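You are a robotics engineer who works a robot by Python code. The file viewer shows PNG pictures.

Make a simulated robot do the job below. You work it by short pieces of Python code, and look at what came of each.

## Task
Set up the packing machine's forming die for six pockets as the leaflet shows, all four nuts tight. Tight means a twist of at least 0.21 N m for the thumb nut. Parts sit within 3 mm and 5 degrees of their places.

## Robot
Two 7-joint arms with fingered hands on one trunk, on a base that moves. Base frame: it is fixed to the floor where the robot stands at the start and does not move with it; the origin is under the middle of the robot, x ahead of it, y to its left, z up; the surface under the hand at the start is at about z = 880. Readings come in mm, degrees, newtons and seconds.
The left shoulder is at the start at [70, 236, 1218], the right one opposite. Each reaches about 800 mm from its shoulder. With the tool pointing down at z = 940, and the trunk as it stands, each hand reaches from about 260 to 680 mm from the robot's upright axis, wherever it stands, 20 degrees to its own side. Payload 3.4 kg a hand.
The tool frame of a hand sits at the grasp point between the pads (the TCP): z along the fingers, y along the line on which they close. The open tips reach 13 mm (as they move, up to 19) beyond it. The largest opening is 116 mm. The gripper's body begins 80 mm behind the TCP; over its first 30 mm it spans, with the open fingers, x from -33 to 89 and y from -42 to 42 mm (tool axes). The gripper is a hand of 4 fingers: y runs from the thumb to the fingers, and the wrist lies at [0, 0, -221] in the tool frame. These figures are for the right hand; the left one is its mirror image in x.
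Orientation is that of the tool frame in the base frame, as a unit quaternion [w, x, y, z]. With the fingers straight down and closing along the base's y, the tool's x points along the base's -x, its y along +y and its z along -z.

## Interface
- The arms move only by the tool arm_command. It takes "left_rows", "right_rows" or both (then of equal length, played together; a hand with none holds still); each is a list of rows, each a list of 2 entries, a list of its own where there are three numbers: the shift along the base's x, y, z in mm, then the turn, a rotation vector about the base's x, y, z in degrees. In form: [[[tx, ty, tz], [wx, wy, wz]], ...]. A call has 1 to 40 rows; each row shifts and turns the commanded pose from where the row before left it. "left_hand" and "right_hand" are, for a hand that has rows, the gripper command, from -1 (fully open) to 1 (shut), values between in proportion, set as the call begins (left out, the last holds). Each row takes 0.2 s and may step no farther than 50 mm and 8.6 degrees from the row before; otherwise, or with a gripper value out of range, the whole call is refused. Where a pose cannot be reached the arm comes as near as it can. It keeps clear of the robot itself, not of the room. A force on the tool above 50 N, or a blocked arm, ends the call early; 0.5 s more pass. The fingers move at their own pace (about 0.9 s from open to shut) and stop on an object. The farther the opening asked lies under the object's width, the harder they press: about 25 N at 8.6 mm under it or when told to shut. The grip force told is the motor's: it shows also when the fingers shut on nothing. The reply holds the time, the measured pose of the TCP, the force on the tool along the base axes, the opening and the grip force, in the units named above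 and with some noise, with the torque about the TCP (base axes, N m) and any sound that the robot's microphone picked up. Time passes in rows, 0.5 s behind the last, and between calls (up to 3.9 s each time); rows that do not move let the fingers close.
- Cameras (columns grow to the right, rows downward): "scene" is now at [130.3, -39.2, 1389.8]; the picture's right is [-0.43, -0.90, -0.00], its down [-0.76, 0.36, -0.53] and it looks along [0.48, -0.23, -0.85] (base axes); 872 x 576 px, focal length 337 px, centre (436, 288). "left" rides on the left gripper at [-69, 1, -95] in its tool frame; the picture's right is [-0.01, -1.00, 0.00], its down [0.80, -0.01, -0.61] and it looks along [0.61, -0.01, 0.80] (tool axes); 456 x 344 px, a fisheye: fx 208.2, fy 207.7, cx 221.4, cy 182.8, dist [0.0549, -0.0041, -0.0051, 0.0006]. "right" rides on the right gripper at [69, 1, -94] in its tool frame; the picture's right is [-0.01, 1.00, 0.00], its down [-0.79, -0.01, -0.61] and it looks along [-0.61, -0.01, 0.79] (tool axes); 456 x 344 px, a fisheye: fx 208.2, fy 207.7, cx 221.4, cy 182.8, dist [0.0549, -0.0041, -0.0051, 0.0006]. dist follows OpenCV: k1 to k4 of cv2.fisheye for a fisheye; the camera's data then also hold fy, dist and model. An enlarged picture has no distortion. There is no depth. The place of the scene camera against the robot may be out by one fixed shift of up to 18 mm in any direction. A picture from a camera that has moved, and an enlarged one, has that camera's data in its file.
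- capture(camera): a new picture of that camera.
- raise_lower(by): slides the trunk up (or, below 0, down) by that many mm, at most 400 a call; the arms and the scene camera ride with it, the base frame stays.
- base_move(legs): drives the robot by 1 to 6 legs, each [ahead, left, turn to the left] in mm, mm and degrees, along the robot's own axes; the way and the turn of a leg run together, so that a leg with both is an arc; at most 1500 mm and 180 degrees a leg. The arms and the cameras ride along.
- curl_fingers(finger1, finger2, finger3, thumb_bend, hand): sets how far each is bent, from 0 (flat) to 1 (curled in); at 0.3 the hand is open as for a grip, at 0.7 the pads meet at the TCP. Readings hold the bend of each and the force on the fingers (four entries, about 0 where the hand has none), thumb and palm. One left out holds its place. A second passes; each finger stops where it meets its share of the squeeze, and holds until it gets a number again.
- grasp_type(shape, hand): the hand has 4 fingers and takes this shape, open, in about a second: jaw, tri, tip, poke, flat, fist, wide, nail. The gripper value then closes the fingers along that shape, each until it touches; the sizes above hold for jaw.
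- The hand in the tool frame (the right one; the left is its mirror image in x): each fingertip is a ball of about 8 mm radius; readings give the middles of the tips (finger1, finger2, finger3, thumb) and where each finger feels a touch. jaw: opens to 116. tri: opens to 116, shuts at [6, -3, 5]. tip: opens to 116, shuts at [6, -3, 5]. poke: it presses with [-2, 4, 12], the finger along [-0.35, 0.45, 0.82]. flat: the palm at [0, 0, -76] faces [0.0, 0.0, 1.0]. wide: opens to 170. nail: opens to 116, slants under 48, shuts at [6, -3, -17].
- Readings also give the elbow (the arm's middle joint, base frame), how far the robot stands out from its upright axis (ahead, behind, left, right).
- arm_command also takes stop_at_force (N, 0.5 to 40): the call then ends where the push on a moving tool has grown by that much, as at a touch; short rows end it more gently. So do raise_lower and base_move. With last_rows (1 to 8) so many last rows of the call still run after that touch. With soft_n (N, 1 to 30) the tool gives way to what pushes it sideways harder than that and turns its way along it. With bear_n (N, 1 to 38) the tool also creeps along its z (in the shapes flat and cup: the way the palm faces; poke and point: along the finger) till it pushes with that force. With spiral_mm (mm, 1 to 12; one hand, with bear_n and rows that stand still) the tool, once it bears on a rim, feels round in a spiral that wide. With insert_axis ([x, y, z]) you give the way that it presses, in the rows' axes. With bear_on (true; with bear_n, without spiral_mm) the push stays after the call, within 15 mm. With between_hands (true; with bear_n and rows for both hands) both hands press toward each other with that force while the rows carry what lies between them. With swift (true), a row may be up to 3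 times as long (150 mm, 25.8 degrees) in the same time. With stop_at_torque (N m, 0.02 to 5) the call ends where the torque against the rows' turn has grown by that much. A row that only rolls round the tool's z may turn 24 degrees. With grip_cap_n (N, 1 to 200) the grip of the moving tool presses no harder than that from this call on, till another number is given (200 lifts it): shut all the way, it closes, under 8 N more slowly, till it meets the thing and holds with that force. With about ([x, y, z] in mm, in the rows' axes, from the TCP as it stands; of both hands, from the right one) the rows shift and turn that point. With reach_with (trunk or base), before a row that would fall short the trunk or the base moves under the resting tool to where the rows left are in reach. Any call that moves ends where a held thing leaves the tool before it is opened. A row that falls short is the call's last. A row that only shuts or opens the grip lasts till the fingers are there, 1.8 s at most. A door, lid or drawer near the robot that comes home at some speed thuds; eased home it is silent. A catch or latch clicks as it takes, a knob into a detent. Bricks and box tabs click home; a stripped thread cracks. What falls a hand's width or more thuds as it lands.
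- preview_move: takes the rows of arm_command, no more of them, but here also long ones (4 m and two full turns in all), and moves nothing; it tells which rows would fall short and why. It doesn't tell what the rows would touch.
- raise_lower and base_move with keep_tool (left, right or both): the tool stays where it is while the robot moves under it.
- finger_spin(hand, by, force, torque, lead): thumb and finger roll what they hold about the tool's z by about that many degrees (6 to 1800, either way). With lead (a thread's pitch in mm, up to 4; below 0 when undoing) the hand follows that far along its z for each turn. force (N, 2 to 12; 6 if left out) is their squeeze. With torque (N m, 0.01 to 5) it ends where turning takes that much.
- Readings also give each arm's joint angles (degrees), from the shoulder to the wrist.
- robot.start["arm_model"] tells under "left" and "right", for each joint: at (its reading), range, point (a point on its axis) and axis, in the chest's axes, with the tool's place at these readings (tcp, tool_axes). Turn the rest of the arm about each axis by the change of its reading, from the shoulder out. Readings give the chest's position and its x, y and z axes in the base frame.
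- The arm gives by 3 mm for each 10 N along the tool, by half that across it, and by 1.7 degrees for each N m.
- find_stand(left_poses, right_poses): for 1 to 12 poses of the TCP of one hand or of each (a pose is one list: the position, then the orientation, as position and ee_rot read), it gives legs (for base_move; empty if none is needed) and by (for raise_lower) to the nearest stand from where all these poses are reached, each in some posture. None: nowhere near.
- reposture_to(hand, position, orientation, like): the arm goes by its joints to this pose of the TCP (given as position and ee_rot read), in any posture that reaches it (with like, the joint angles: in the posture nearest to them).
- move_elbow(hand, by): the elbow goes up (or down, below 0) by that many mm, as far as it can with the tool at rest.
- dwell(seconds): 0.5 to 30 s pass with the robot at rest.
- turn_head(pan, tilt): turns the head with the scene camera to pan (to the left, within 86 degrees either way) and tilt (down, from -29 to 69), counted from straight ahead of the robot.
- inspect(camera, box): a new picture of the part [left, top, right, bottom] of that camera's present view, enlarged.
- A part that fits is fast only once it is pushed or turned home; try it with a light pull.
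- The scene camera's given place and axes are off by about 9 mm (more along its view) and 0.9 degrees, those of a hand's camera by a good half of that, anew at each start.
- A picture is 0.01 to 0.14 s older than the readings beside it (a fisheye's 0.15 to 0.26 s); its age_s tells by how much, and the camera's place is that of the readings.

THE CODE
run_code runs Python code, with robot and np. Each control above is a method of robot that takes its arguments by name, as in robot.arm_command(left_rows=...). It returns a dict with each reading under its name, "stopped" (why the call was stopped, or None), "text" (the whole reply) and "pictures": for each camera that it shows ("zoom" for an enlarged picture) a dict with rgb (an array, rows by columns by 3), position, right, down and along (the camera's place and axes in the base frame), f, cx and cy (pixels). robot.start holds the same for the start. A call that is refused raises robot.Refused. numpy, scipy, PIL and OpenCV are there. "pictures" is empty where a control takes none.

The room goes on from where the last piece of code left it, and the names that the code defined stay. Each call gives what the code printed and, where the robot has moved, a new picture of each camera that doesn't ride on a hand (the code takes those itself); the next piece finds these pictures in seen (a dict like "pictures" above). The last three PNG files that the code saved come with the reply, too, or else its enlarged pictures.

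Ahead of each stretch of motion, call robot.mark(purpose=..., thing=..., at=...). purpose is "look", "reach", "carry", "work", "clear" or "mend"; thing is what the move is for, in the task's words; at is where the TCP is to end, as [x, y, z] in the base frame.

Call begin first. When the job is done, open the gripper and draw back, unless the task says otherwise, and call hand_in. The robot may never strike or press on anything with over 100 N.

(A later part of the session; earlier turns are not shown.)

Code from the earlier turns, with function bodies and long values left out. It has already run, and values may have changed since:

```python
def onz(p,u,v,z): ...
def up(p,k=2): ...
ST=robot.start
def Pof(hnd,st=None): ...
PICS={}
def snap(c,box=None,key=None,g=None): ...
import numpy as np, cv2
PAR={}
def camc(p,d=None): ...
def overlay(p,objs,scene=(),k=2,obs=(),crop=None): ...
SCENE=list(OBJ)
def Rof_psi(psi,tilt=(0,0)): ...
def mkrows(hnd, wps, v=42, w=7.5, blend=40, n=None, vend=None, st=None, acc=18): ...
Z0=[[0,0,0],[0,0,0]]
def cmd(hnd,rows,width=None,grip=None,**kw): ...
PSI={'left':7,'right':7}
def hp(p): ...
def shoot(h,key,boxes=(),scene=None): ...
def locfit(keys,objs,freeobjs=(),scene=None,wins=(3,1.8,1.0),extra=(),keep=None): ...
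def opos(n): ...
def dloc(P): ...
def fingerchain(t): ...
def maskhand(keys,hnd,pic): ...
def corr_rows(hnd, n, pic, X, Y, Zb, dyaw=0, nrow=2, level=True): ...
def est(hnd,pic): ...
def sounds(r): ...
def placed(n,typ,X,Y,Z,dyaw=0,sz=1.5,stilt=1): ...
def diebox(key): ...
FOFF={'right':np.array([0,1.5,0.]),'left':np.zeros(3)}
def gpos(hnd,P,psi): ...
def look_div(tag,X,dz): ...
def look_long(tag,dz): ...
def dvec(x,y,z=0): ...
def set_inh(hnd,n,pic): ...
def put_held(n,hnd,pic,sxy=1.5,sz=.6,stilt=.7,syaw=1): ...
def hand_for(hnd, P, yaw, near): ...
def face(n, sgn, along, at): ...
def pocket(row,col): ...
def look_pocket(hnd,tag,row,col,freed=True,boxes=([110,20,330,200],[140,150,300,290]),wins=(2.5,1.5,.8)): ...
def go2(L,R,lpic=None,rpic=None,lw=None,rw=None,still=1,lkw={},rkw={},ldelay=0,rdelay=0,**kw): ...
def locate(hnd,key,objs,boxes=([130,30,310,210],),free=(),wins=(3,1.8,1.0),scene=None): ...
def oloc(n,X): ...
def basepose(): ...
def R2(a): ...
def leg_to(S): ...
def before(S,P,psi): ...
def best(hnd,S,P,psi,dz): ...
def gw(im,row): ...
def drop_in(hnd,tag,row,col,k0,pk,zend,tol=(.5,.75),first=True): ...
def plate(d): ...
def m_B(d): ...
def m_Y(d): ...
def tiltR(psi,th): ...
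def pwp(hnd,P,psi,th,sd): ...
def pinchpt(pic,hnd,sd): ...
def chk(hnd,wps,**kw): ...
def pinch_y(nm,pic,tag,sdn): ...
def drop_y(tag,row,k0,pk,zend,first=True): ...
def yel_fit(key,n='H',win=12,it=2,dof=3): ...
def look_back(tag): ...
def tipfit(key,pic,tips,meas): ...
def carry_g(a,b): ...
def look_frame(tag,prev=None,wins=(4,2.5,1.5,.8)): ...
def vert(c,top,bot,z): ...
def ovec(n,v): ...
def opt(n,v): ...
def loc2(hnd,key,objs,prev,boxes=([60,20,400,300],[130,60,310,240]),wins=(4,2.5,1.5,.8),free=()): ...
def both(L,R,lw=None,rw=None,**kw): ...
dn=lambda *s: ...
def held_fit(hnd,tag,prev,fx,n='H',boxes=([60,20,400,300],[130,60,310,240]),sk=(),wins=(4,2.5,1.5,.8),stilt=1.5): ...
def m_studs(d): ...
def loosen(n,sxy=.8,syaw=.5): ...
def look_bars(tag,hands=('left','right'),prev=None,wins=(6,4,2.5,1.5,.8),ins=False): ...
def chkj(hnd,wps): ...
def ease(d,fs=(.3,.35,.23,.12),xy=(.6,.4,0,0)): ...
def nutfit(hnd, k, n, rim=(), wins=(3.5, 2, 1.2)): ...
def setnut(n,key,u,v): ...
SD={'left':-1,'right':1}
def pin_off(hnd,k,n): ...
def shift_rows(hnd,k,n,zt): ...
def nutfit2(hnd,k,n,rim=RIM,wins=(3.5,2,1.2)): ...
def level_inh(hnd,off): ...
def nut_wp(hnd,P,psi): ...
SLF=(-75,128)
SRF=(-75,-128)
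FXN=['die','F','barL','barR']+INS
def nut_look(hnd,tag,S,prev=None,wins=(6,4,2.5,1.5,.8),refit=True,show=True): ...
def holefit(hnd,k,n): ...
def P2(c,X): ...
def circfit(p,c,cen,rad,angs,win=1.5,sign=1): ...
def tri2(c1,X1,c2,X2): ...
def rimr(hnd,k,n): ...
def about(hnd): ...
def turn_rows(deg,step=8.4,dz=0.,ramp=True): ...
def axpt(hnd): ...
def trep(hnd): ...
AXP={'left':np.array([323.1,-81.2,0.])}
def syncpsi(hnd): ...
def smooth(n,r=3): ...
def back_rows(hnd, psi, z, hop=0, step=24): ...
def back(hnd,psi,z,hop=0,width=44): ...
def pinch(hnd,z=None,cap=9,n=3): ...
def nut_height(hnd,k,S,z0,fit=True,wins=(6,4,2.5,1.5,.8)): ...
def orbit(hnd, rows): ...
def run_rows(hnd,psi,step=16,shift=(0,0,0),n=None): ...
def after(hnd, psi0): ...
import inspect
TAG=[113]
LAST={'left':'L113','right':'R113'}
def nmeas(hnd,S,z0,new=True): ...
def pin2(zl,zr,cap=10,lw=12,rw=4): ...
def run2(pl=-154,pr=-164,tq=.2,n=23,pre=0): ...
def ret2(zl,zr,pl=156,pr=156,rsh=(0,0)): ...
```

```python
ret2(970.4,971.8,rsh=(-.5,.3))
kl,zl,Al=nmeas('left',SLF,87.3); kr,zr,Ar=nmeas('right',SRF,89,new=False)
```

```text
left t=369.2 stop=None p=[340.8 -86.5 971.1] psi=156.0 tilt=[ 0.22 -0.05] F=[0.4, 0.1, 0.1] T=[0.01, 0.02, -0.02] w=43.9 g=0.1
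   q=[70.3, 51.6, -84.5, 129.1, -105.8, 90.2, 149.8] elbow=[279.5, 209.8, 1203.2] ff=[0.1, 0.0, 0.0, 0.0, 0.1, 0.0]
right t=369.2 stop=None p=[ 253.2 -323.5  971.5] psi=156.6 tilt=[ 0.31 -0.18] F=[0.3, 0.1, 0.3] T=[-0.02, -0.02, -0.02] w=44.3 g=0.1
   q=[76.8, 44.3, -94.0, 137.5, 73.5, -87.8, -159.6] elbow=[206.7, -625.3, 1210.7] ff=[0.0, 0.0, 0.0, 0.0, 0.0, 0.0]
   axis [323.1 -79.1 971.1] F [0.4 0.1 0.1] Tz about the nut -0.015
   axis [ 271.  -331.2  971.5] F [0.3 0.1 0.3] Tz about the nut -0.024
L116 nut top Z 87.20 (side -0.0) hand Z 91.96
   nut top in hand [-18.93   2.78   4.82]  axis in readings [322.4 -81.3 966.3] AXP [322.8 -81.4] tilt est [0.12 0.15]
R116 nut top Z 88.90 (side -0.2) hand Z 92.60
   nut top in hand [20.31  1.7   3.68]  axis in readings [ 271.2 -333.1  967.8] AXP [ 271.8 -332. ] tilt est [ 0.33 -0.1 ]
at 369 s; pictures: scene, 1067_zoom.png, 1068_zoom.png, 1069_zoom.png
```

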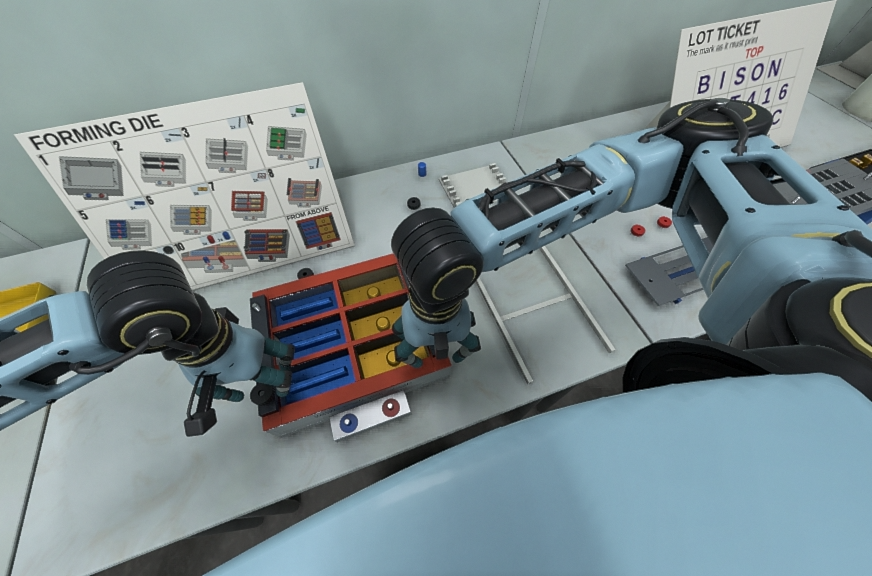

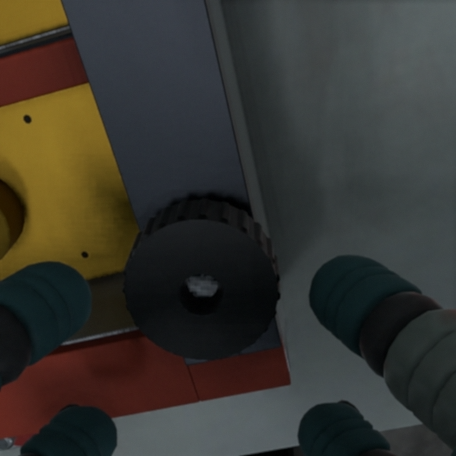

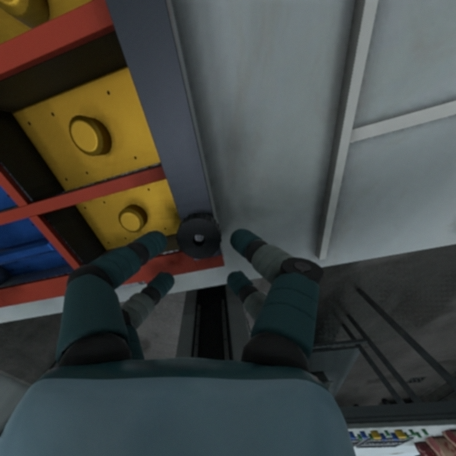

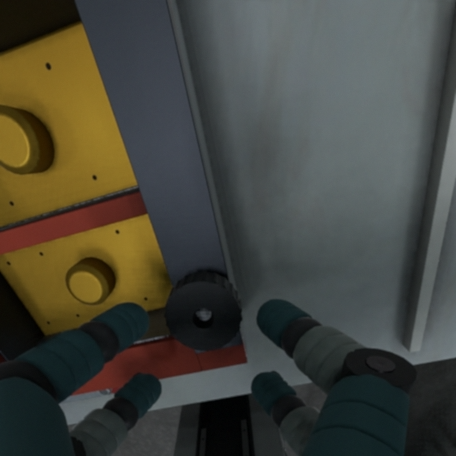

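```python
AXP['right']=np.array([271.5,-332.,0]); AXP['left']=np.array([322.8,-81.2,0])
pin2(970.0,971.5)
robot.mark(purpose='work',thing='thumb nut (tighten)',at=[323,-81,970])
r=cmd('left',[Z0]+turn_rows(-60,step=4)+[Z0]*3,about=about('left'),width=8,grip_cap_n=18,stop_at_torque=.2)
after('left',lambda j:j); trep('left'); print(r['text'])
```

```text
left t=370.4 stop=None p=[341.  -90.2 970.1] psi=156.0 tilt=[ 0.22 -0.05] F=[0.3, 0.2, 0.6] T=[0.01, 0.02, 0.06] w=22.9 g=9.9
   q=[70.2, 50.8, -84.6, 128.7, -106.1, 90.1, 150.0] elbow=[280.0, 207.5, 1199.8] ff=[8.8, 0.0, 0.0, 0.0, 9.5, 0.0]
right t=370.4 stop=None p=[ 254.7 -324.5  972.5] psi=156.5 tilt=[ 0.29 -0.29] F=[0.4, 0.5, 0.2] T=[0.01, -0.01, 0.0] w=22.8 g=0.1
   q=[76.8, 44.4, -94.0, 137.4, 73.5, -87.7, -159.8] elbow=[207.8, -623.5, 1214.4] ff=[0.4, 0.0, 0.0, 0.0, 0.6, 0.0]
   axis [323.3 -82.8 970.1] F [-0.02  0.45  0.57] Tz about the nut 0.068
   axis [ 272.5 -332.2  972.6] F [ 0.04 -0.17 -0.01] Tz about the nut 0.003
left t=375.0 stop=None p=[ 326.  -101.1  970.3] psi=96.5 tilt=[-0.34  0.31] F=[-2.0, 0.4, 0.4] T=[0.01, -0.01, 0.15] w=20.5 g=17.8
   q=[73.3, 49.2, -88.6, 130.5, -105.5, 88.2, 94.6] elbow=[286.1, 202.1, 1207.3] ff=[17.6, 0.1, 0.1, 0.0, 15.8, 0.1]
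   axis [323.3 -82.1 970.2] F [-1.66  0.63 -0.11] Tz about the nut 0.120
clock: 375.0
left_position: [326.0, -101.1, 970.3]
left_ee_rot: [0.004, 0.746, -0.666, 0.0]
left_contact_force: [-2.0, 0.4, 0.4]
left_mean force: [-1.66, 0.63, -0.11]
left_wrist_torque: [0.01, -0.01, 0.15]
left_width: 20.5
left_gripper_force: 17.8
left_shape: tip
left_bend: [0.64, 0.73, 0.73, 0.62]
left_finger forces: [17.6, 0.1, 0.1, 0.0, 15.8, 0.1]
left_fingertips: [[-19.7, 17.3, 4.4], [18.9, 3.4, -1.1], [19.0, -4.1, -0.6], [-18.9, -17.2, 2.6]]
left_touch: [[-18.8, 14.5, 3.8], -, -, [-18.1, -13.4, 2.8]]
left_joint angles: [73.3, 49.2, -88.6, 130.5, -105.5, 88.2, 94.6]
left_elbow: [286.1, 202.1, 1207.3]
right_position: [253.1, -324.3, 971.4]
right_ee_rot: [-0.003, 0.979, -0.204, 0.001]
right_contact_force: [-0.7, -0.5, -0.5]
right_mean force: [-1.16, -0.36, 0.15]
right_wrist_torque: [0.03, 0.05, 0.0]
right_width: 17.4
right_gripper_force: 10.2
right_shape: jaw
right_bend: [0.63, 0.72, 0.72, 0.62]
right_finger forces: [8.0, 0.1, 0.0, 0.0, 7.5, 0.0]
right_fingertips: [[18.9, 19.5, 3.6], [-18.8, 3.9, 1.9], [-18.9, -5.0, 1.9], [18.1, -17.9, 3.9]]
right_touch: [[18.5, 15.5, 3.5], -, -, [19.0, -13.7, 3.5]]
right_joint angles: [76.7, 44.5, -94.1, 137.3, 73.4, -87.6, -159.8]
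right_elbow: [205.5, -625.6, 1213.0]
left joints allow a turn about the tool's z of: [270.0, -80.0]
trunk travel left (down, up): [-770.0, 170.0]
robot x, y, heading: [-26.3, -192.1, -6.9]
stands out: [393.0, 263.0, 486.0, 469.0]
chest position: [-20.1, -189.0, 1264.0]
chest axes: [[0.993, -0.1182, -0.0019], [0.1182, 0.993, -0.0001], [0.0019, -0.0001, 1.0]]
head pan, tilt: [-25.4, 57.7]
at 375 s; pictures: scene
```

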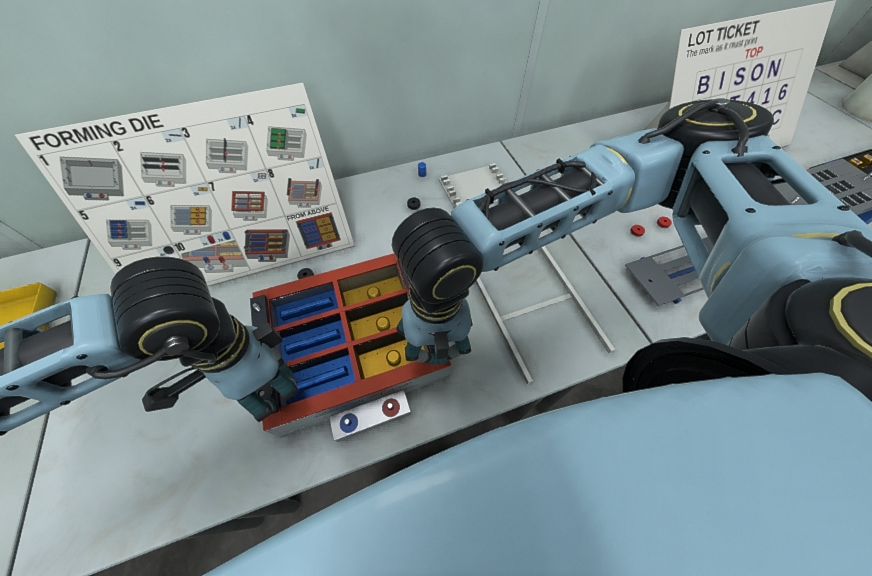

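```python
r=cmd('left',turn_rows(-40,step=3,ramp=False)+[Z0]*3,about=about('left'),stop_at_torque=.16)
after('left',lambda j:j); trep('left'); print(ST['left_fingertips'],ST['left_touch'])
```

```text
left t=379.8 stop=None p=[312.6 -99.1 969.1] psi=56.4 tilt=[-0.11  0.2 ] F=[-3.6, -0.6, -0.5] T=[-0.03, 0.07, 0.23] w=19.3 g=17.9
   q=[74.7, 50.1, -90.7, 133.2, -105.5, 87.6, 56.7] elbow=[285.3, 204.2, 1211.4] ff=[19.5, 0.0, 0.0, 0.0, 17.4, 0.1]
   axis [322.8 -82.8 969. ] F [-2.52 -0.82 -0.09] Tz about the nut 0.197
[[-19.8, 18.3, 3.9], [18.9, 3.4, -1.1], [19.0, -4.1, -0.6], [-19.6, -17.9, 3.1]] [[-18.6, 14.6, 4.6], None, None, [-18.0, -13.9, 4.9]]
at 380 s; pictures: scene
```

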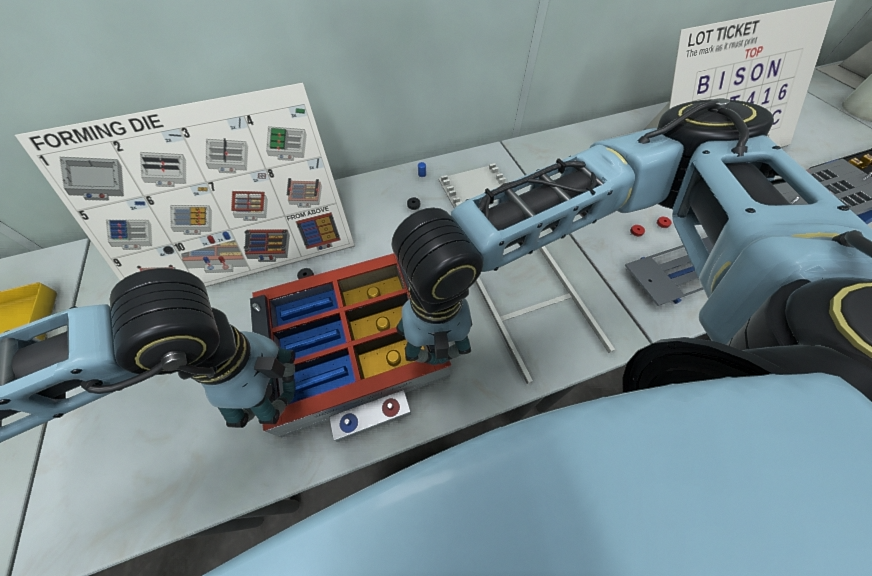

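```python
r=cmd('left',turn_rows(-50,step=4,ramp=False)+[Z0]*3,about=about('left'),stop_at_torque=.15)
after('left',lambda j:j); trep('left'); print(ST['left_fingertips'],ST['left_touch'])
```

```text
left t=385.3 stop=None p=[299.4 -85.  969. ] psi=6.7 tilt=[-0.04  0.69] F=[-14.4, -0.1, 1.4] T=[0.0, 0.03, 0.39] w=19.0 g=18.2
   q=[78.0, 53.5, -94.8, 136.5, -104.8, 85.2, 7.3] elbow=[278.9, 218.0, 1224.0] ff=[24.7, 0.0, 0.0, 0.1, 14.8, 0.0]
   axis [318.4 -82.3 968.8] F [-13.61   0.03   0.44] Tz about the nut 0.352
[[-19.4, 17.3, 3.5], [18.9, 3.4, -1.1], [19.0, -4.1, -0.6], [-18.5, -17.2, 2.8]] [[-20.4, 15.2, 3.7], None, None, [-18.6, -12.2, 2.1]]
at 385 s; pictures: scene
```

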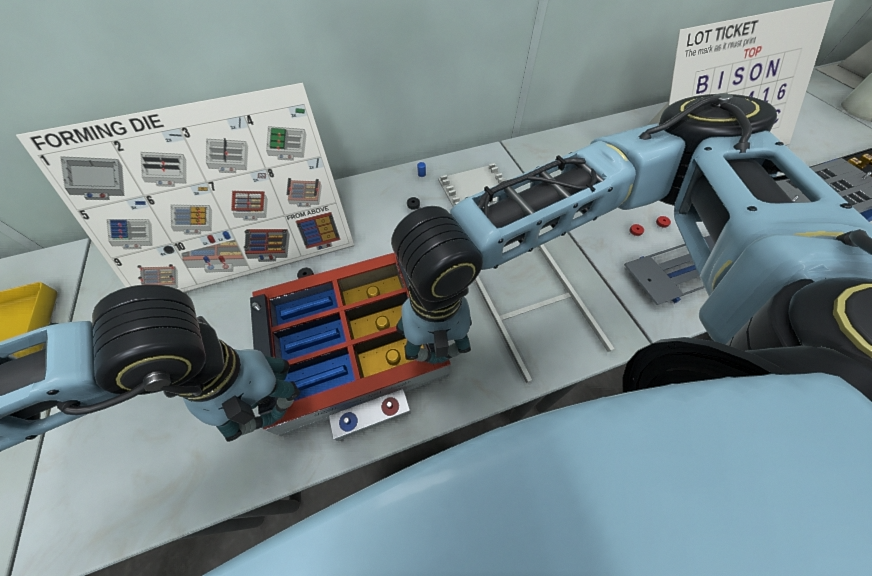

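```python
print(ST['text'][:1800])
kl,zl,Al=nmeas('left',SLF,87.0); kr,zr,Ar=nmeas('right',SRF,88.9,new=False)
from PIL import Image
a=PICS[kl+'_0']['rgb']; b=PICS[kl+'_1']['rgb']
Image.fromarray(np.hstack([a,b])).resize((1600,800)).save('/tmp/a.png')
```

```text
clock: 385.3
left_position: [299.4, -85.0, 969.0]
left_ee_rot: [-0.006, -0.058, 0.998, 0.0]
left_contact_force: [-14.4, -0.1, 1.4]
left_mean force: [-13.61, 0.03, 0.44]
left_wrist_torque: [0.0, 0.03, 0.39]
left_width: 19.0
left_gripper_force: 18.2
left_shape: tip
left_bend: [0.64, 0.73, 0.73, 0.63]
left_finger forces: [24.7, 0.0, 0.0, 0.1, 14.8, 0.0]
left_fingertips: [[-19.4, 17.3, 3.5], [18.9, 3.4, -1.1], [19.0, -4.1, -0.6], [-18.5, -17.2, 2.8]]
left_touch: [[-20.4, 15.2, 3.7], -, -, [-18.6, -12.2, 2.1]]
left_joint angles: [78.0, 53.5, -94.8, 136.5, -104.8, 85.2, 7.3]
left_elbow: [278.9, 218.0, 1224.0]
right_position: [253.2, -323.9, 972.4]
right_ee_rot: [-0.003, 0.979, -0.202, 0.001]
right_contact_force: [0.8, 1.0, -0.7]
right_mean force: [0.58, 0.36, 0.03]
right_wrist_torque: [0.04, 0.03, 0.02]
right_width: 17.3
right_gripper_force: 10.1
right_shape: jaw
right_bend: [0.63, 0.72, 0.72, 0.62]
right_finger forces: [7.5, 0.0, 0.0, 0.0, 8.0, 0.0]
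right_fingertips: [[19.1, 17.8, 3.3], [-18.8, 3.9, 1.9], [-18.9, -5.0, 1.9], [18.1, -17.9, 3.9]]
right_touch: [[18.9, 14.0, 3.9], -, -, [18.6, -13.7, 4.2]]
right_joint angles: [78.0, 44.5, -95.2, 137.0, 74.1, -86.7, -160.0]
right_elbow: [208.4, -624.5, 1214.0]
left joints allow a turn about the tool's z of: [180.0, -170.0]
trunk travel left (down, up): [-770.0, 170.0]
robot x, y, heading: [-26.3, -192.1, -6.9]
stands out: [404.0, 263.0, 502.0, 470.0]
chest position: [-23.2, -188.1, 1264.3]
chest axes: [[0.993, -0.1182, 0.0006], [0.1182, 0.993, 0.0002], [-0.0006, -0.0001, 1.0]]
head pan, tilt: [-25.4, 57.7]
L117 nut top Z 86.50 (side -0.4) hand Z 90.40
   nut top in hand [-24.41   1.1    3.58]  axis in readings [323.5 -81.1 965.1] AXP [322.8 -81.2] tilt est [-0.09  0.73]
R117 nut top Z 89.20 (side -0.0) hand Z 92.67
   nut top in hand [20.34  0.5   3.42]  axis in readings [ 271.7 -332.4  969. ] AXP [ 271.5 -332. ] tilt est [ 0.31 -0.  ]
at 385 s; pictures: a.png
```

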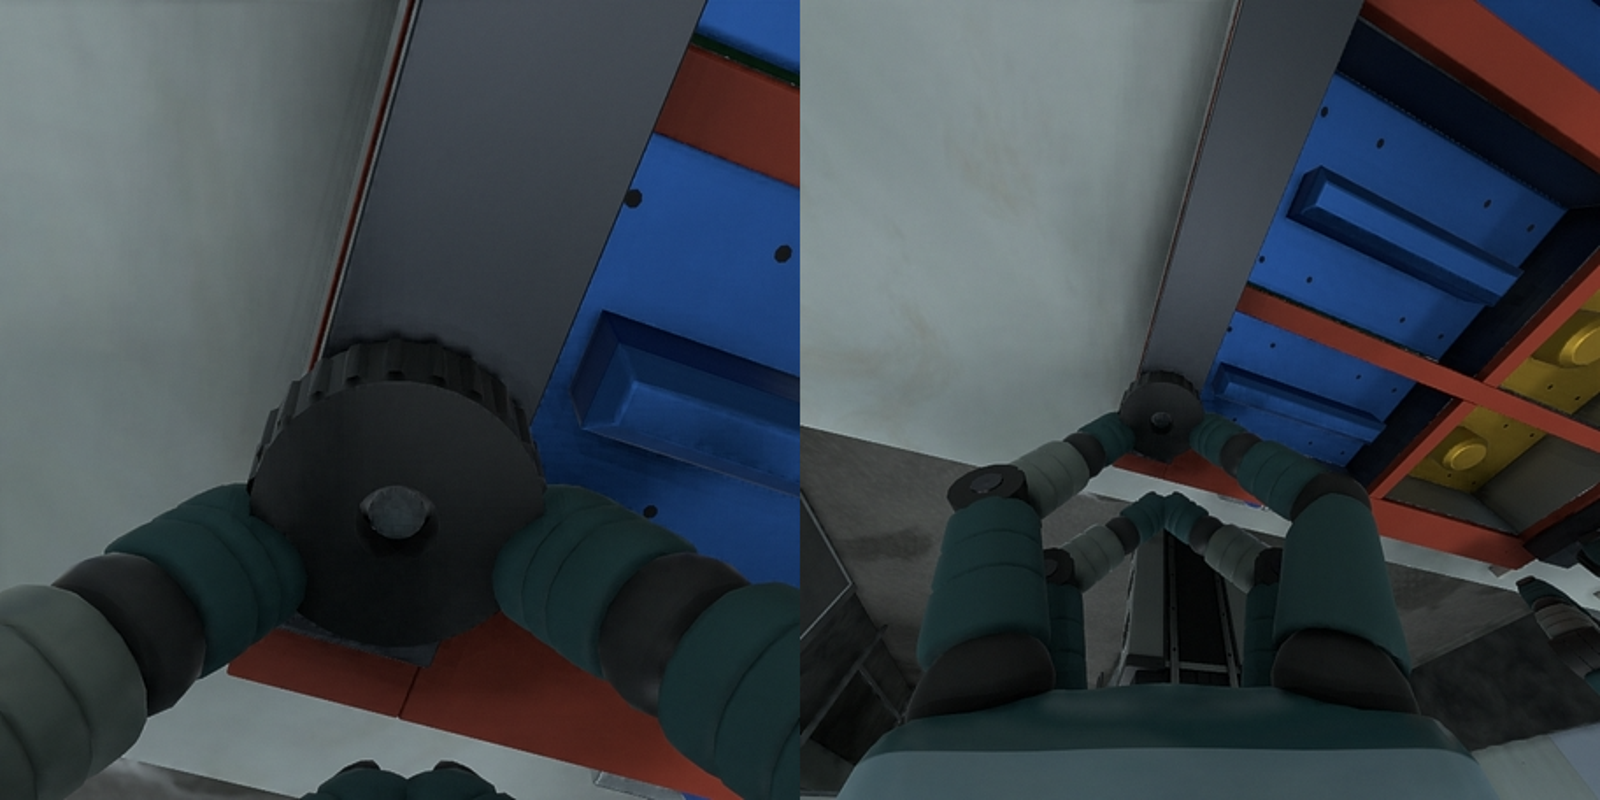

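```python
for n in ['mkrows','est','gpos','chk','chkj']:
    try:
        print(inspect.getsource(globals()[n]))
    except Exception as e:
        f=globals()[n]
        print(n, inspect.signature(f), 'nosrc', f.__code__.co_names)
print(oloc('nutB'), opos('nutB'), PAR['table'], PAR['die.yaw'])
print(hp(PICS['L117']), Pof('left'))
print([k for k in PAR if k.startswith('nut.') or k.startswith('cap.')],[PAR[k] for k in PAR if k.startswith('nut.') or k.startswith('cap.')])
```

```text
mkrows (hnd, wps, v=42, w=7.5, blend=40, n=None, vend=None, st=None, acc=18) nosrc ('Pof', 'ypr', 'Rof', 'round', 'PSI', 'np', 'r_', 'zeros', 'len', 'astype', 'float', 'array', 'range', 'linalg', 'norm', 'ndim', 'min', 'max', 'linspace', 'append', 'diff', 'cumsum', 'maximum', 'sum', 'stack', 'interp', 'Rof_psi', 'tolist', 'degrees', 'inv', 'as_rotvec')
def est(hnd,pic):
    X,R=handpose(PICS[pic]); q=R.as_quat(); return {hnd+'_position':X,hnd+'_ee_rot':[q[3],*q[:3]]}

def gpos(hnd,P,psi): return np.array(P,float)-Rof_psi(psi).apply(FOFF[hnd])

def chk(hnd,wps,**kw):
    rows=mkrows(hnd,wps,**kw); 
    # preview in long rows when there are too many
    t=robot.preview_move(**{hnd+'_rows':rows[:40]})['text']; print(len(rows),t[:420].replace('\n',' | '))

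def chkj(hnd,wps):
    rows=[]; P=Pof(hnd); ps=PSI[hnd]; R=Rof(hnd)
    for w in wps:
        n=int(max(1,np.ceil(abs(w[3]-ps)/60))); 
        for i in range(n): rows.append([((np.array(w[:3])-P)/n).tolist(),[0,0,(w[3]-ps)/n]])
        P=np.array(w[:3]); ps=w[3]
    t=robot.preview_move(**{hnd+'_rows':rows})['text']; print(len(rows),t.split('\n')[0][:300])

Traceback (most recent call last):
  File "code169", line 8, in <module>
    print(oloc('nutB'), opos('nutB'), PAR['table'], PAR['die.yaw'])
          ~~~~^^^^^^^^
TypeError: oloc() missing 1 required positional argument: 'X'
at 385 s; pictures: none, as the robot has not moved
```

```python
print(dloc(opos('nutB')), opos('nutB'), PAR['table'], PAR['die.yaw'])
print(hp(PICS['L117']), Pof('left'))
print({k:PAR[k] for k in PAR if k.startswith('nut.') or k.startswith('cap.')})
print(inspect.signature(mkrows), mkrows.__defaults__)
DY=PAR['die.yaw']; psiB=180+DY
nb=opos('nutB')
def pinch_wp(hnd,P,psi): return (*(np.array(P,float)-Rof_psi(psi).apply([SD[hnd]*19.2,FOFF[hnd][1],0])),psi,0,0)
print(SD)
W=pinch_wp('left',[nb[0],nb[1],PAR['table']+17],psiB); print(W)
chkj('left',[(*(Pof('left')+[0,0,35]),20),(W[0],W[1],W[2]+100,psiB),W[:4]])
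r=robot.preview_move(left_rows=[[[0,0,35],[0,0,0]]]+[[((np.array(W[:3])+[0,0,100]-Pof('left')-[0,0,35])/3).tolist(),[0,0,(psiB-6.7)/3]]]*3+[[[0,0,-100],[0,0,0]]]); print(r['text'])
```

```text
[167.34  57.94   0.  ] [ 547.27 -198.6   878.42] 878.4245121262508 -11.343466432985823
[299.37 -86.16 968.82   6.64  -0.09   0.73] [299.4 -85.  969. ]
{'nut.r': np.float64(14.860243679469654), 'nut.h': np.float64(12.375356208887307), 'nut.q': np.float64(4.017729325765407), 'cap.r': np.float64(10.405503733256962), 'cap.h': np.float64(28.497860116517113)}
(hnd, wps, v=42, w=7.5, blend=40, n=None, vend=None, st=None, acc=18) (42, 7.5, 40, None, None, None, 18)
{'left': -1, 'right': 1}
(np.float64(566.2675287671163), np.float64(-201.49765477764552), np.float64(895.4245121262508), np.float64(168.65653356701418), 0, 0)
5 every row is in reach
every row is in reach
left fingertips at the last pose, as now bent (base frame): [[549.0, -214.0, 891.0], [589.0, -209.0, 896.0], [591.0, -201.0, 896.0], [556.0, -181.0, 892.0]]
at 385 s; pictures: scene
```

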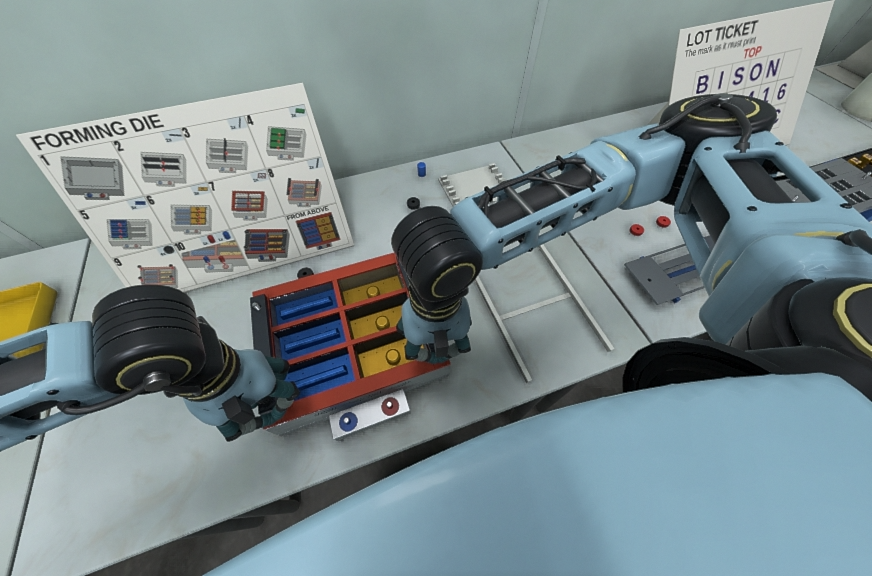

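```python
W=np.array(pinch_wp('left',[nb[0],nb[1],PAR['table']+17],psiB))
robot.mark(purpose='reach',thing='third thumb nut (left hand); right hand runs its thumb nut down',at=[float(W[0]),float(W[1]),float(W[2])])
P0=hp(PICS['L117'])[:3]; T=PAR['table']
wps=[(P0[0]+3,P0[1],T+122,15,0,0),(W[0]-45,W[1]+14,T+125,psiB-15,0,0),(W[0]-4,W[1],T+105,psiB,0,0),(W[0]-4,W[1],T+72,psiB,0,0)]
L=[Z0]*2+mkrows('left',wps,v=42,w=11,blend=30,st=est('left','L117'))+[Z0]
R=run_rows('right',-164,n=23); print(len(L),len(R))
a=np.cumsum([x[0] for x in L],0)+P0; ps=np.cumsum([x[1][2] for x in L])+6.7
for p,q in zip(a,ps): print(dloc(p).round(0),round(q))
```

```text
21 23
[-98. 119.  90.] 7
[-98. 119.  90.] 7
[-96. 120. 107.] 11
[-86. 118. 122.] 20
[-68. 114. 122.] 31
[-50. 109. 123.] 41
[-32. 105. 123.] 52
[-14. 101. 123.] 63
[  4.  96. 123.] 73
[ 21.  92. 123.] 84
[ 39.  88. 124.] 94
[ 57.  83. 124.] 105
[ 75.  79. 124.] 116
[ 93.  75. 124.] 126
[111.  71. 125.] 137
[129.  66. 125.] 147
[152.  62. 119.] 158
[178.  59. 104.] 167
[183.  58.  82.] 169
[183.  58.  72.] 169
[183.  58.  72.] 169
at 385 s; pictures: none, as the robot has not moved
```

```python
r=both(L,R,lw=42,swift=True); PSI['left']=psiB; syncpsi('left'); after('right',lambda j:-j); trep('right'); print(PSI)
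TAG[0]+=1; k='L%d'%TAG[0]
h=loc2('left',k,FXN,'L117',boxes=([60,20,400,300],[130,60,310,240]),wins=(6,4,2.5,1.5,.8)); LAST['left']=k
print(h, dloc(h[:3]))
up(PICS[k],3).save('/tmp/a.png'); overlay(PICS[k+'_1'],['nutB','die'],SCENE).save('/tmp/b.png')
```

```text
left t=392.7 stop=None p=[ 567.3 -200.   950.4] psi=167.9 tilt=[-0.05  0.58] F=[-0.2, 0.0, 0.7] T=[0.01, -0.02, -0.02] w=43.3 g=0.0
   q=[77.5, 5.6, -84.0, 46.5, -101.9, 85.1, 125.5] elbow=[337.6, 3.7, 1206.8] ff=[0.0, 0.0, 0.0, 0.0, 0.0, 0.0]
right t=392.7 stop=None p=[ 252.7 -338.6  970. ] psi=-163.9 tilt=[ 0.58 -0.03] F=[0.4, 0.6, 1.5] T=[0.0, -0.03, 0.01] w=17.0 g=4.7
   q=[47.4, 44.9, -67.4, 138.8, 63.2, -104.3, 151.5] elbow=[161.0, -622.4, 1127.6] ff=[3.8, 0.0, 0.0, 0.0, 3.9, 0.1]
   axis [ 271.3 -333.2  970.1] F [0.4 0.6 1.5] Tz about the nut 0.001
{'left': np.float64(167.9399823834371), 'right': np.float64(-163.90187659665102)}
[ 567.83 -201.31  951.58  167.93   -0.12    0.52] [188.03  59.33  73.16]
at 393 s; pictures: scene, a.png, b.png
```

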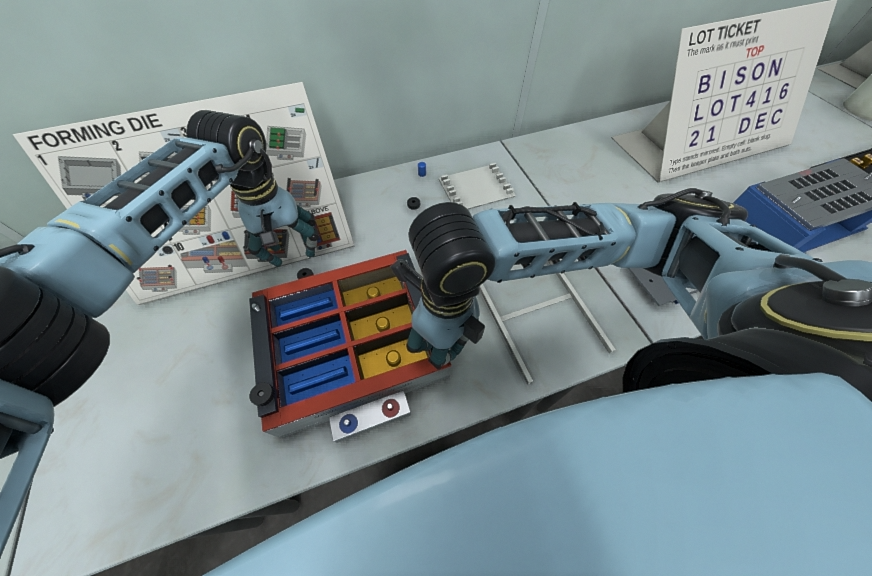

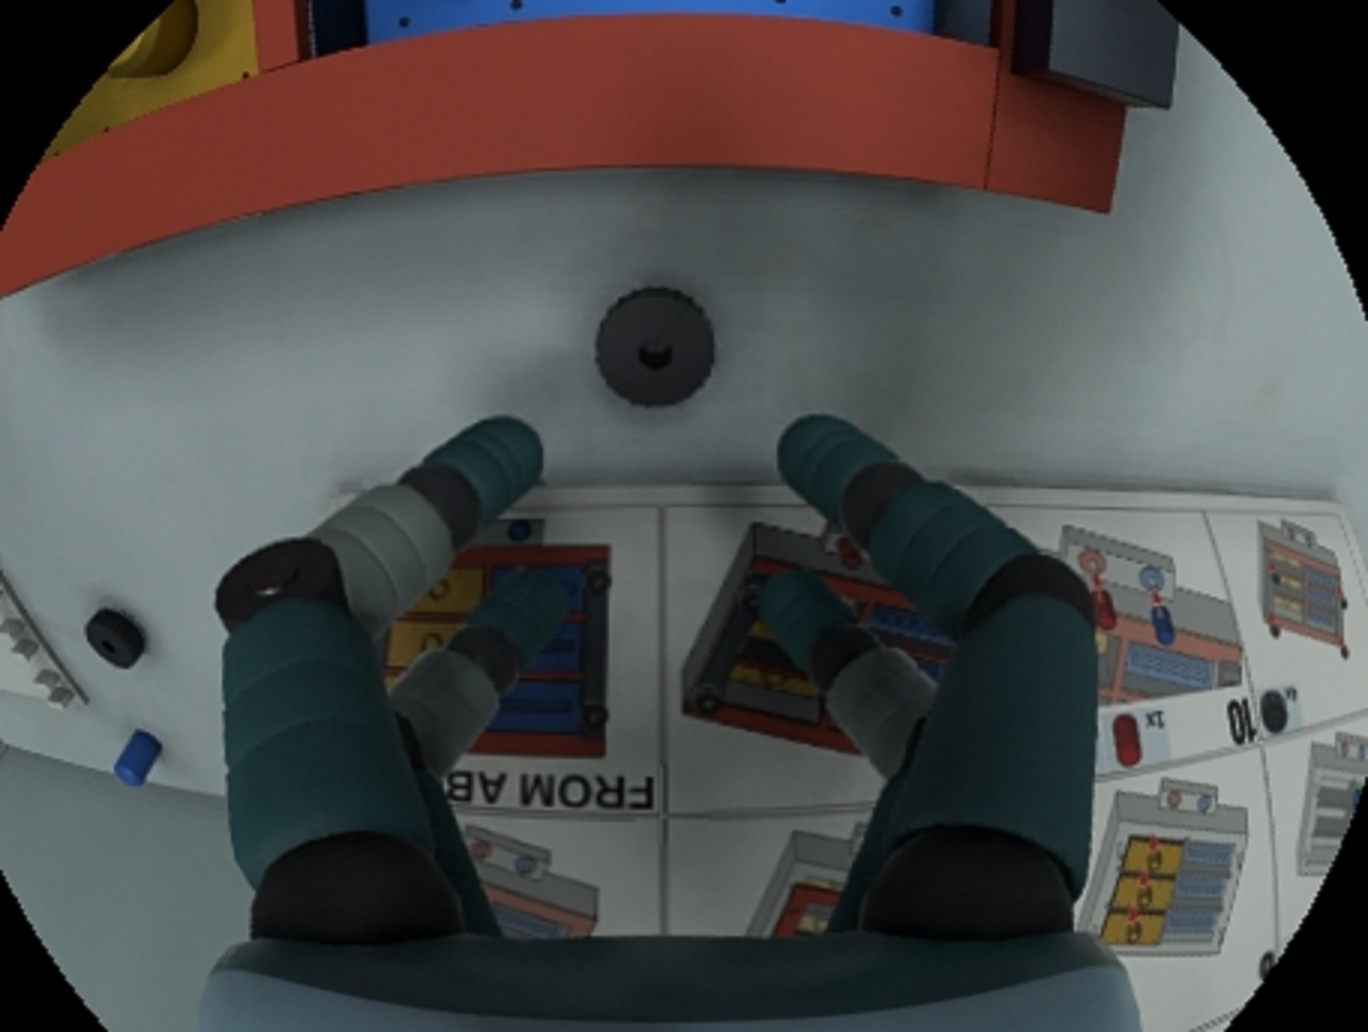

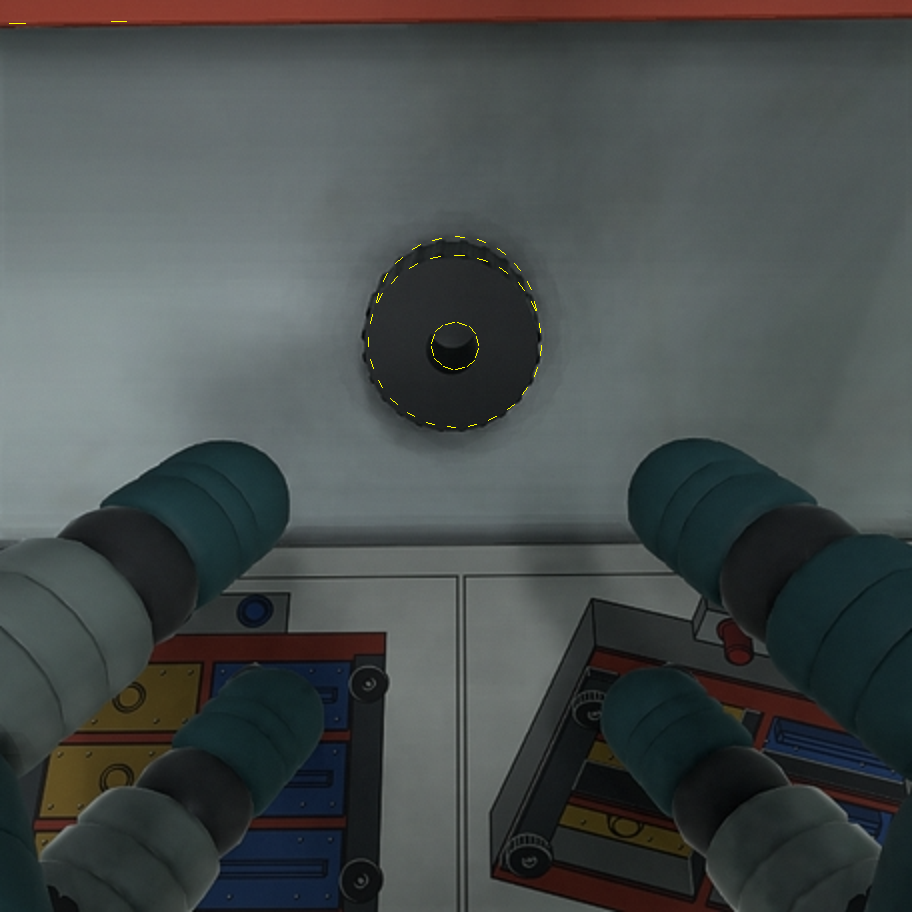

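```python
k=LAST['left']; c=camc(PICS[k+'_1'])
for z in (-1.4,0,3,6):
    print(z,[dloc(onz(c,u,v,T+z)).round(1) for u,v in ((170,272.7),(228,272.5),(290,272.3))])
print('cam',dloc(c['position']))
holefit('left',k+'',"nutB") if False else None
O,sd=locfit([k,k+'_0',k+'_1'],FXN+['nutB'],['nutB'],wins=(2,1.2,.8),scene=SCENE); print(dloc(opos('nutB')), dloc(hp(PICS[k])[:3]))
p=snap('scene',[250,200,370,290],key='s_lf'); up(p,2).save('/tmp/a.png'); overlay(PICS[k+'_0'],FXN+['nutB'],SCENE,obs=O).save('/tmp/b.png')
```

```text
-1.4 [array([215.3,  31.9,  -1.4]), array([215.5,  57.1,  -1.4]), array([215.7,  84.1,  -1.4])]
0 [array([214.4,  32.1,   0. ]), array([214.6,  57.1,   0. ]), array([214.8,  83.9,   0. ])]
3 [array([212.6,  32.6,   3. ]), array([212.8,  57.2,   3. ]), array([213. ,  83.4,   3. ])]
6 [array([210.9,  33.1,   6. ]), array([211. ,  57.3,   6. ]), array([211.2,  83. ,   6. ])]
cam [115.14  60.43 165.8 ]
[167.17  58.07   0.  ] [187.92  60.34  71.31]
at 393 s; pictures: a.png, b.png
```

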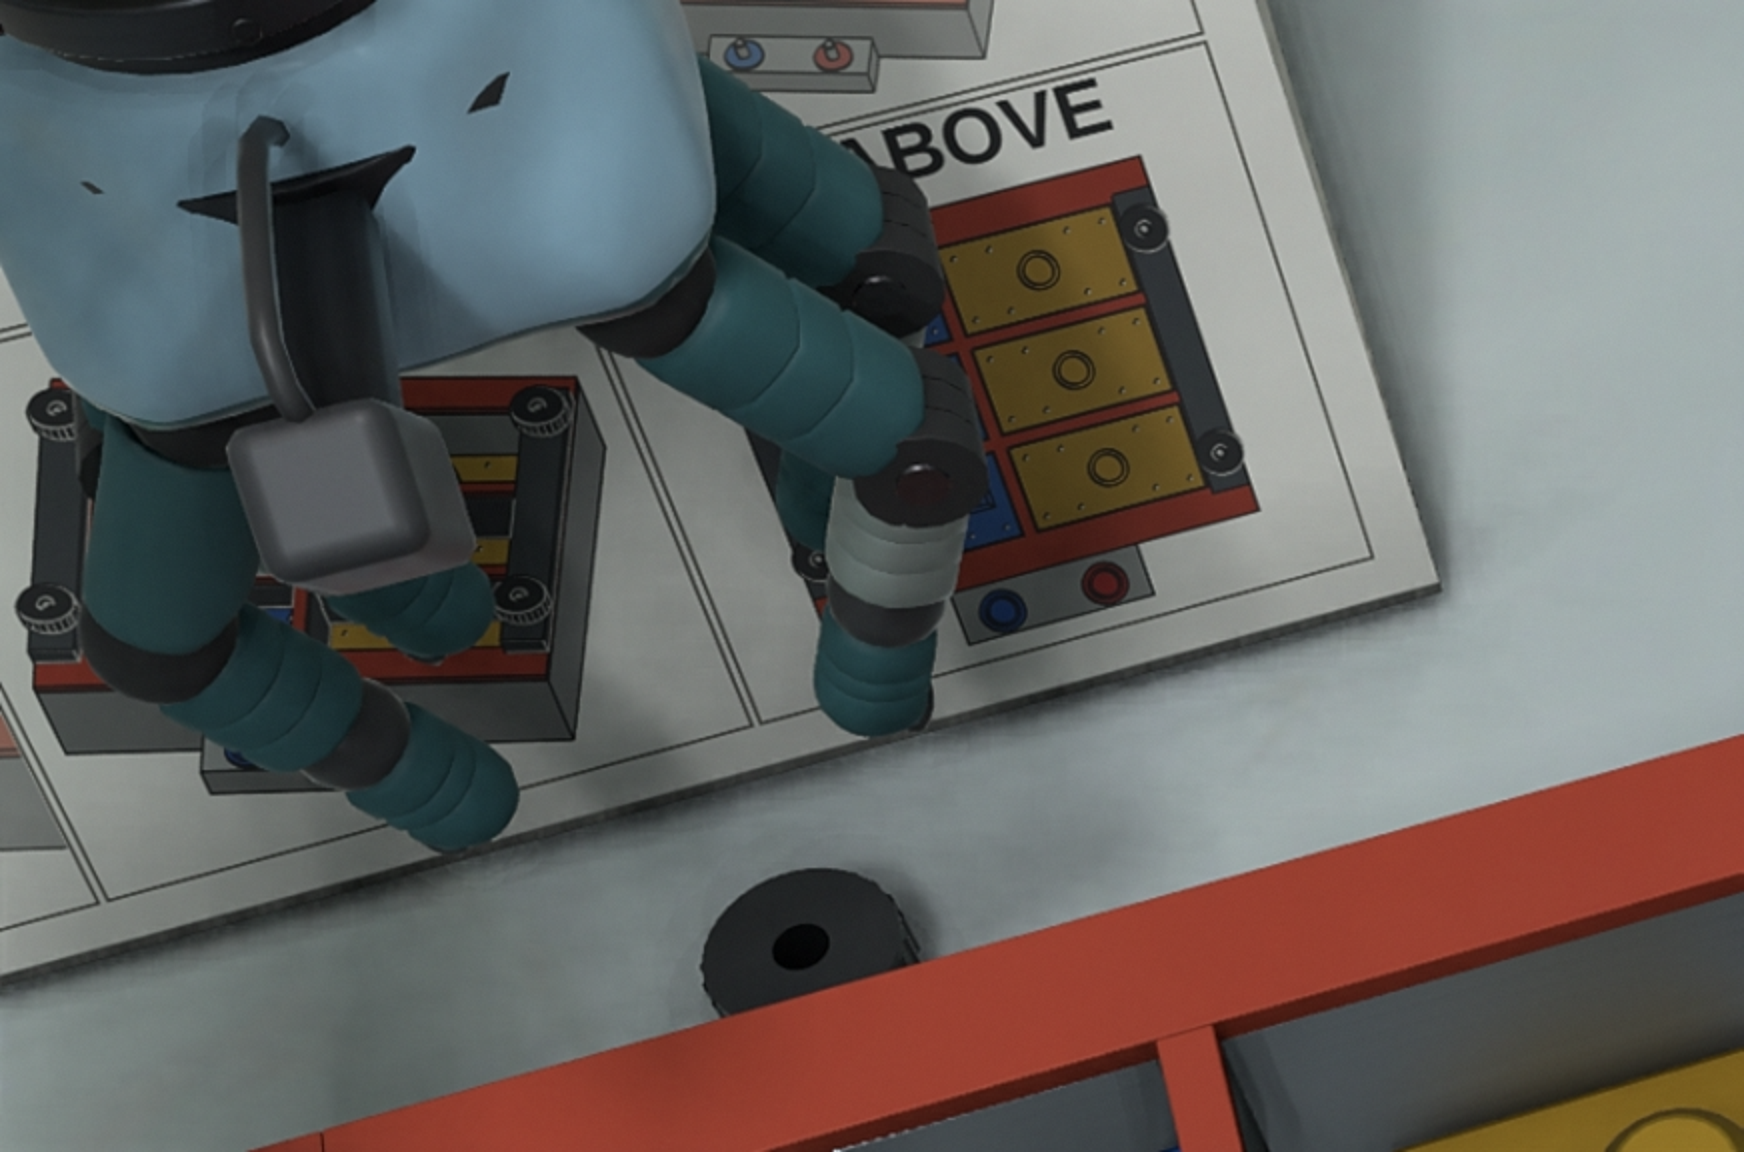

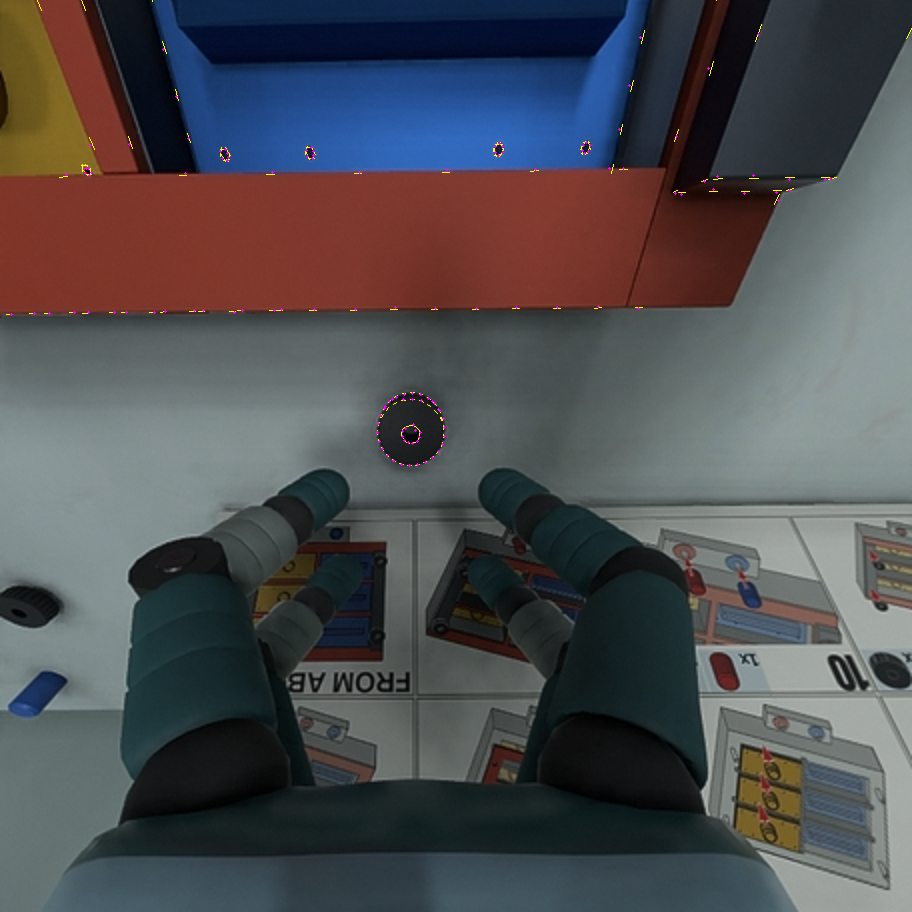

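```python
def ret_rows(h,z,psi=156,sh=None):
    keep=AXP[h].copy()
    if sh is not None: AXP[h]=axpt(h)*[1,1,0]+[sh[0],sh[1],0]
    R=[Z0]+orbit(h,back_rows(h,psi,z))+[Z0]; AXP[h]=keep; return R
nb=opos('nutB'); W=np.array(pinch_wp('left',[nb[0]-.3,nb[1],T+24],psiB))
L=mkrows('left',[(W[0],W[1],T+55,psiB,0,0),tuple(W)],v=14,blend=10,st=est('left',LAST['left']))+[Z0]
R=ret_rows('right',970.6,sh=(-.3,.6)); print(len(L),len(R))
r=both(L,R,rw=44,swift=True); after('right',lambda j:-j); trep('right')
TAG[0]+=1; k='L%d'%TAG[0]
ks=shoot('left',k,[[150,60,290,200],[60,20,400,300],[110,10,340,220]]); carry_g(LAST['left'],k); LAST['left']=k; maskhand(ks,'left',k)
O,sd=locfit(ks,FXN+['nutB'],wins=(4,2.5,1.5,.8),scene=SCENE); print(hp(PICS[k]),dloc(hp(PICS[k])[:3]))
print('nut vs pinch',pin_off('left',k,'nutB'))
overlay(PICS[k+'_1'],FXN+['nutB'],SCENE,obs=O).save('/tmp/b.png')
kr,zr,Ar=nmeas('right',SRF,87.9,new=False)
p=snap('scene',[250,210,370,300],key='s_lf'); up(p,1).save('/tmp/a.png')
```

```text
5 19
left t=396.8 stop=None p=[ 563.5 -200.6  902.6] psi=168.6 tilt=[ 0.22 -0.14] F=[0.0, -0.1, -0.6] T=[0.0, -0.03, -0.03] w=43.3 g=0.1
   q=[73.2, 3.4, -86.0, 42.2, -103.9, 79.5, 124.9] elbow=[335.8, -5.3, 1185.6] ff=[0.0, 0.0, 0.0, 0.0, 0.0, 0.0]
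right t=396.8 stop=None p=[ 253.4 -323.1  970.6] psi=155.9 tilt=[ 0.54 -0.23] F=[1.0, -0.4, 0.4] T=[0.03, 0.02, 0.02] w=44.9 g=0.0
   q=[76.8, 44.3, -94.4, 137.4, 73.2, -87.4, -158.9] elbow=[205.9, -623.2, 1214.0] ff=[0.0, 0.0, 0.0, 0.0, 0.1, 0.0]
   axis [ 271.1 -331.   970.6] F [ 1.  -0.4  0.4] Tz about the nut 0.019
[ 564.98 -200.94  901.48  168.6     0.27   -0.17] [185.17  59.14  23.05]
nut vs pinch [ 0.96  0.31 23.01]
R119 nut top Z 87.90 (side -0.0) hand Z 91.51
   nut top in hand [19.88  1.25  3.55]  axis in readings [ 271.  -332.3  967. ] AXP [ 271.5 -332. ] tilt est [ 0.45 -0.06]
at 397 s; pictures: scene, b.png, a.png
```

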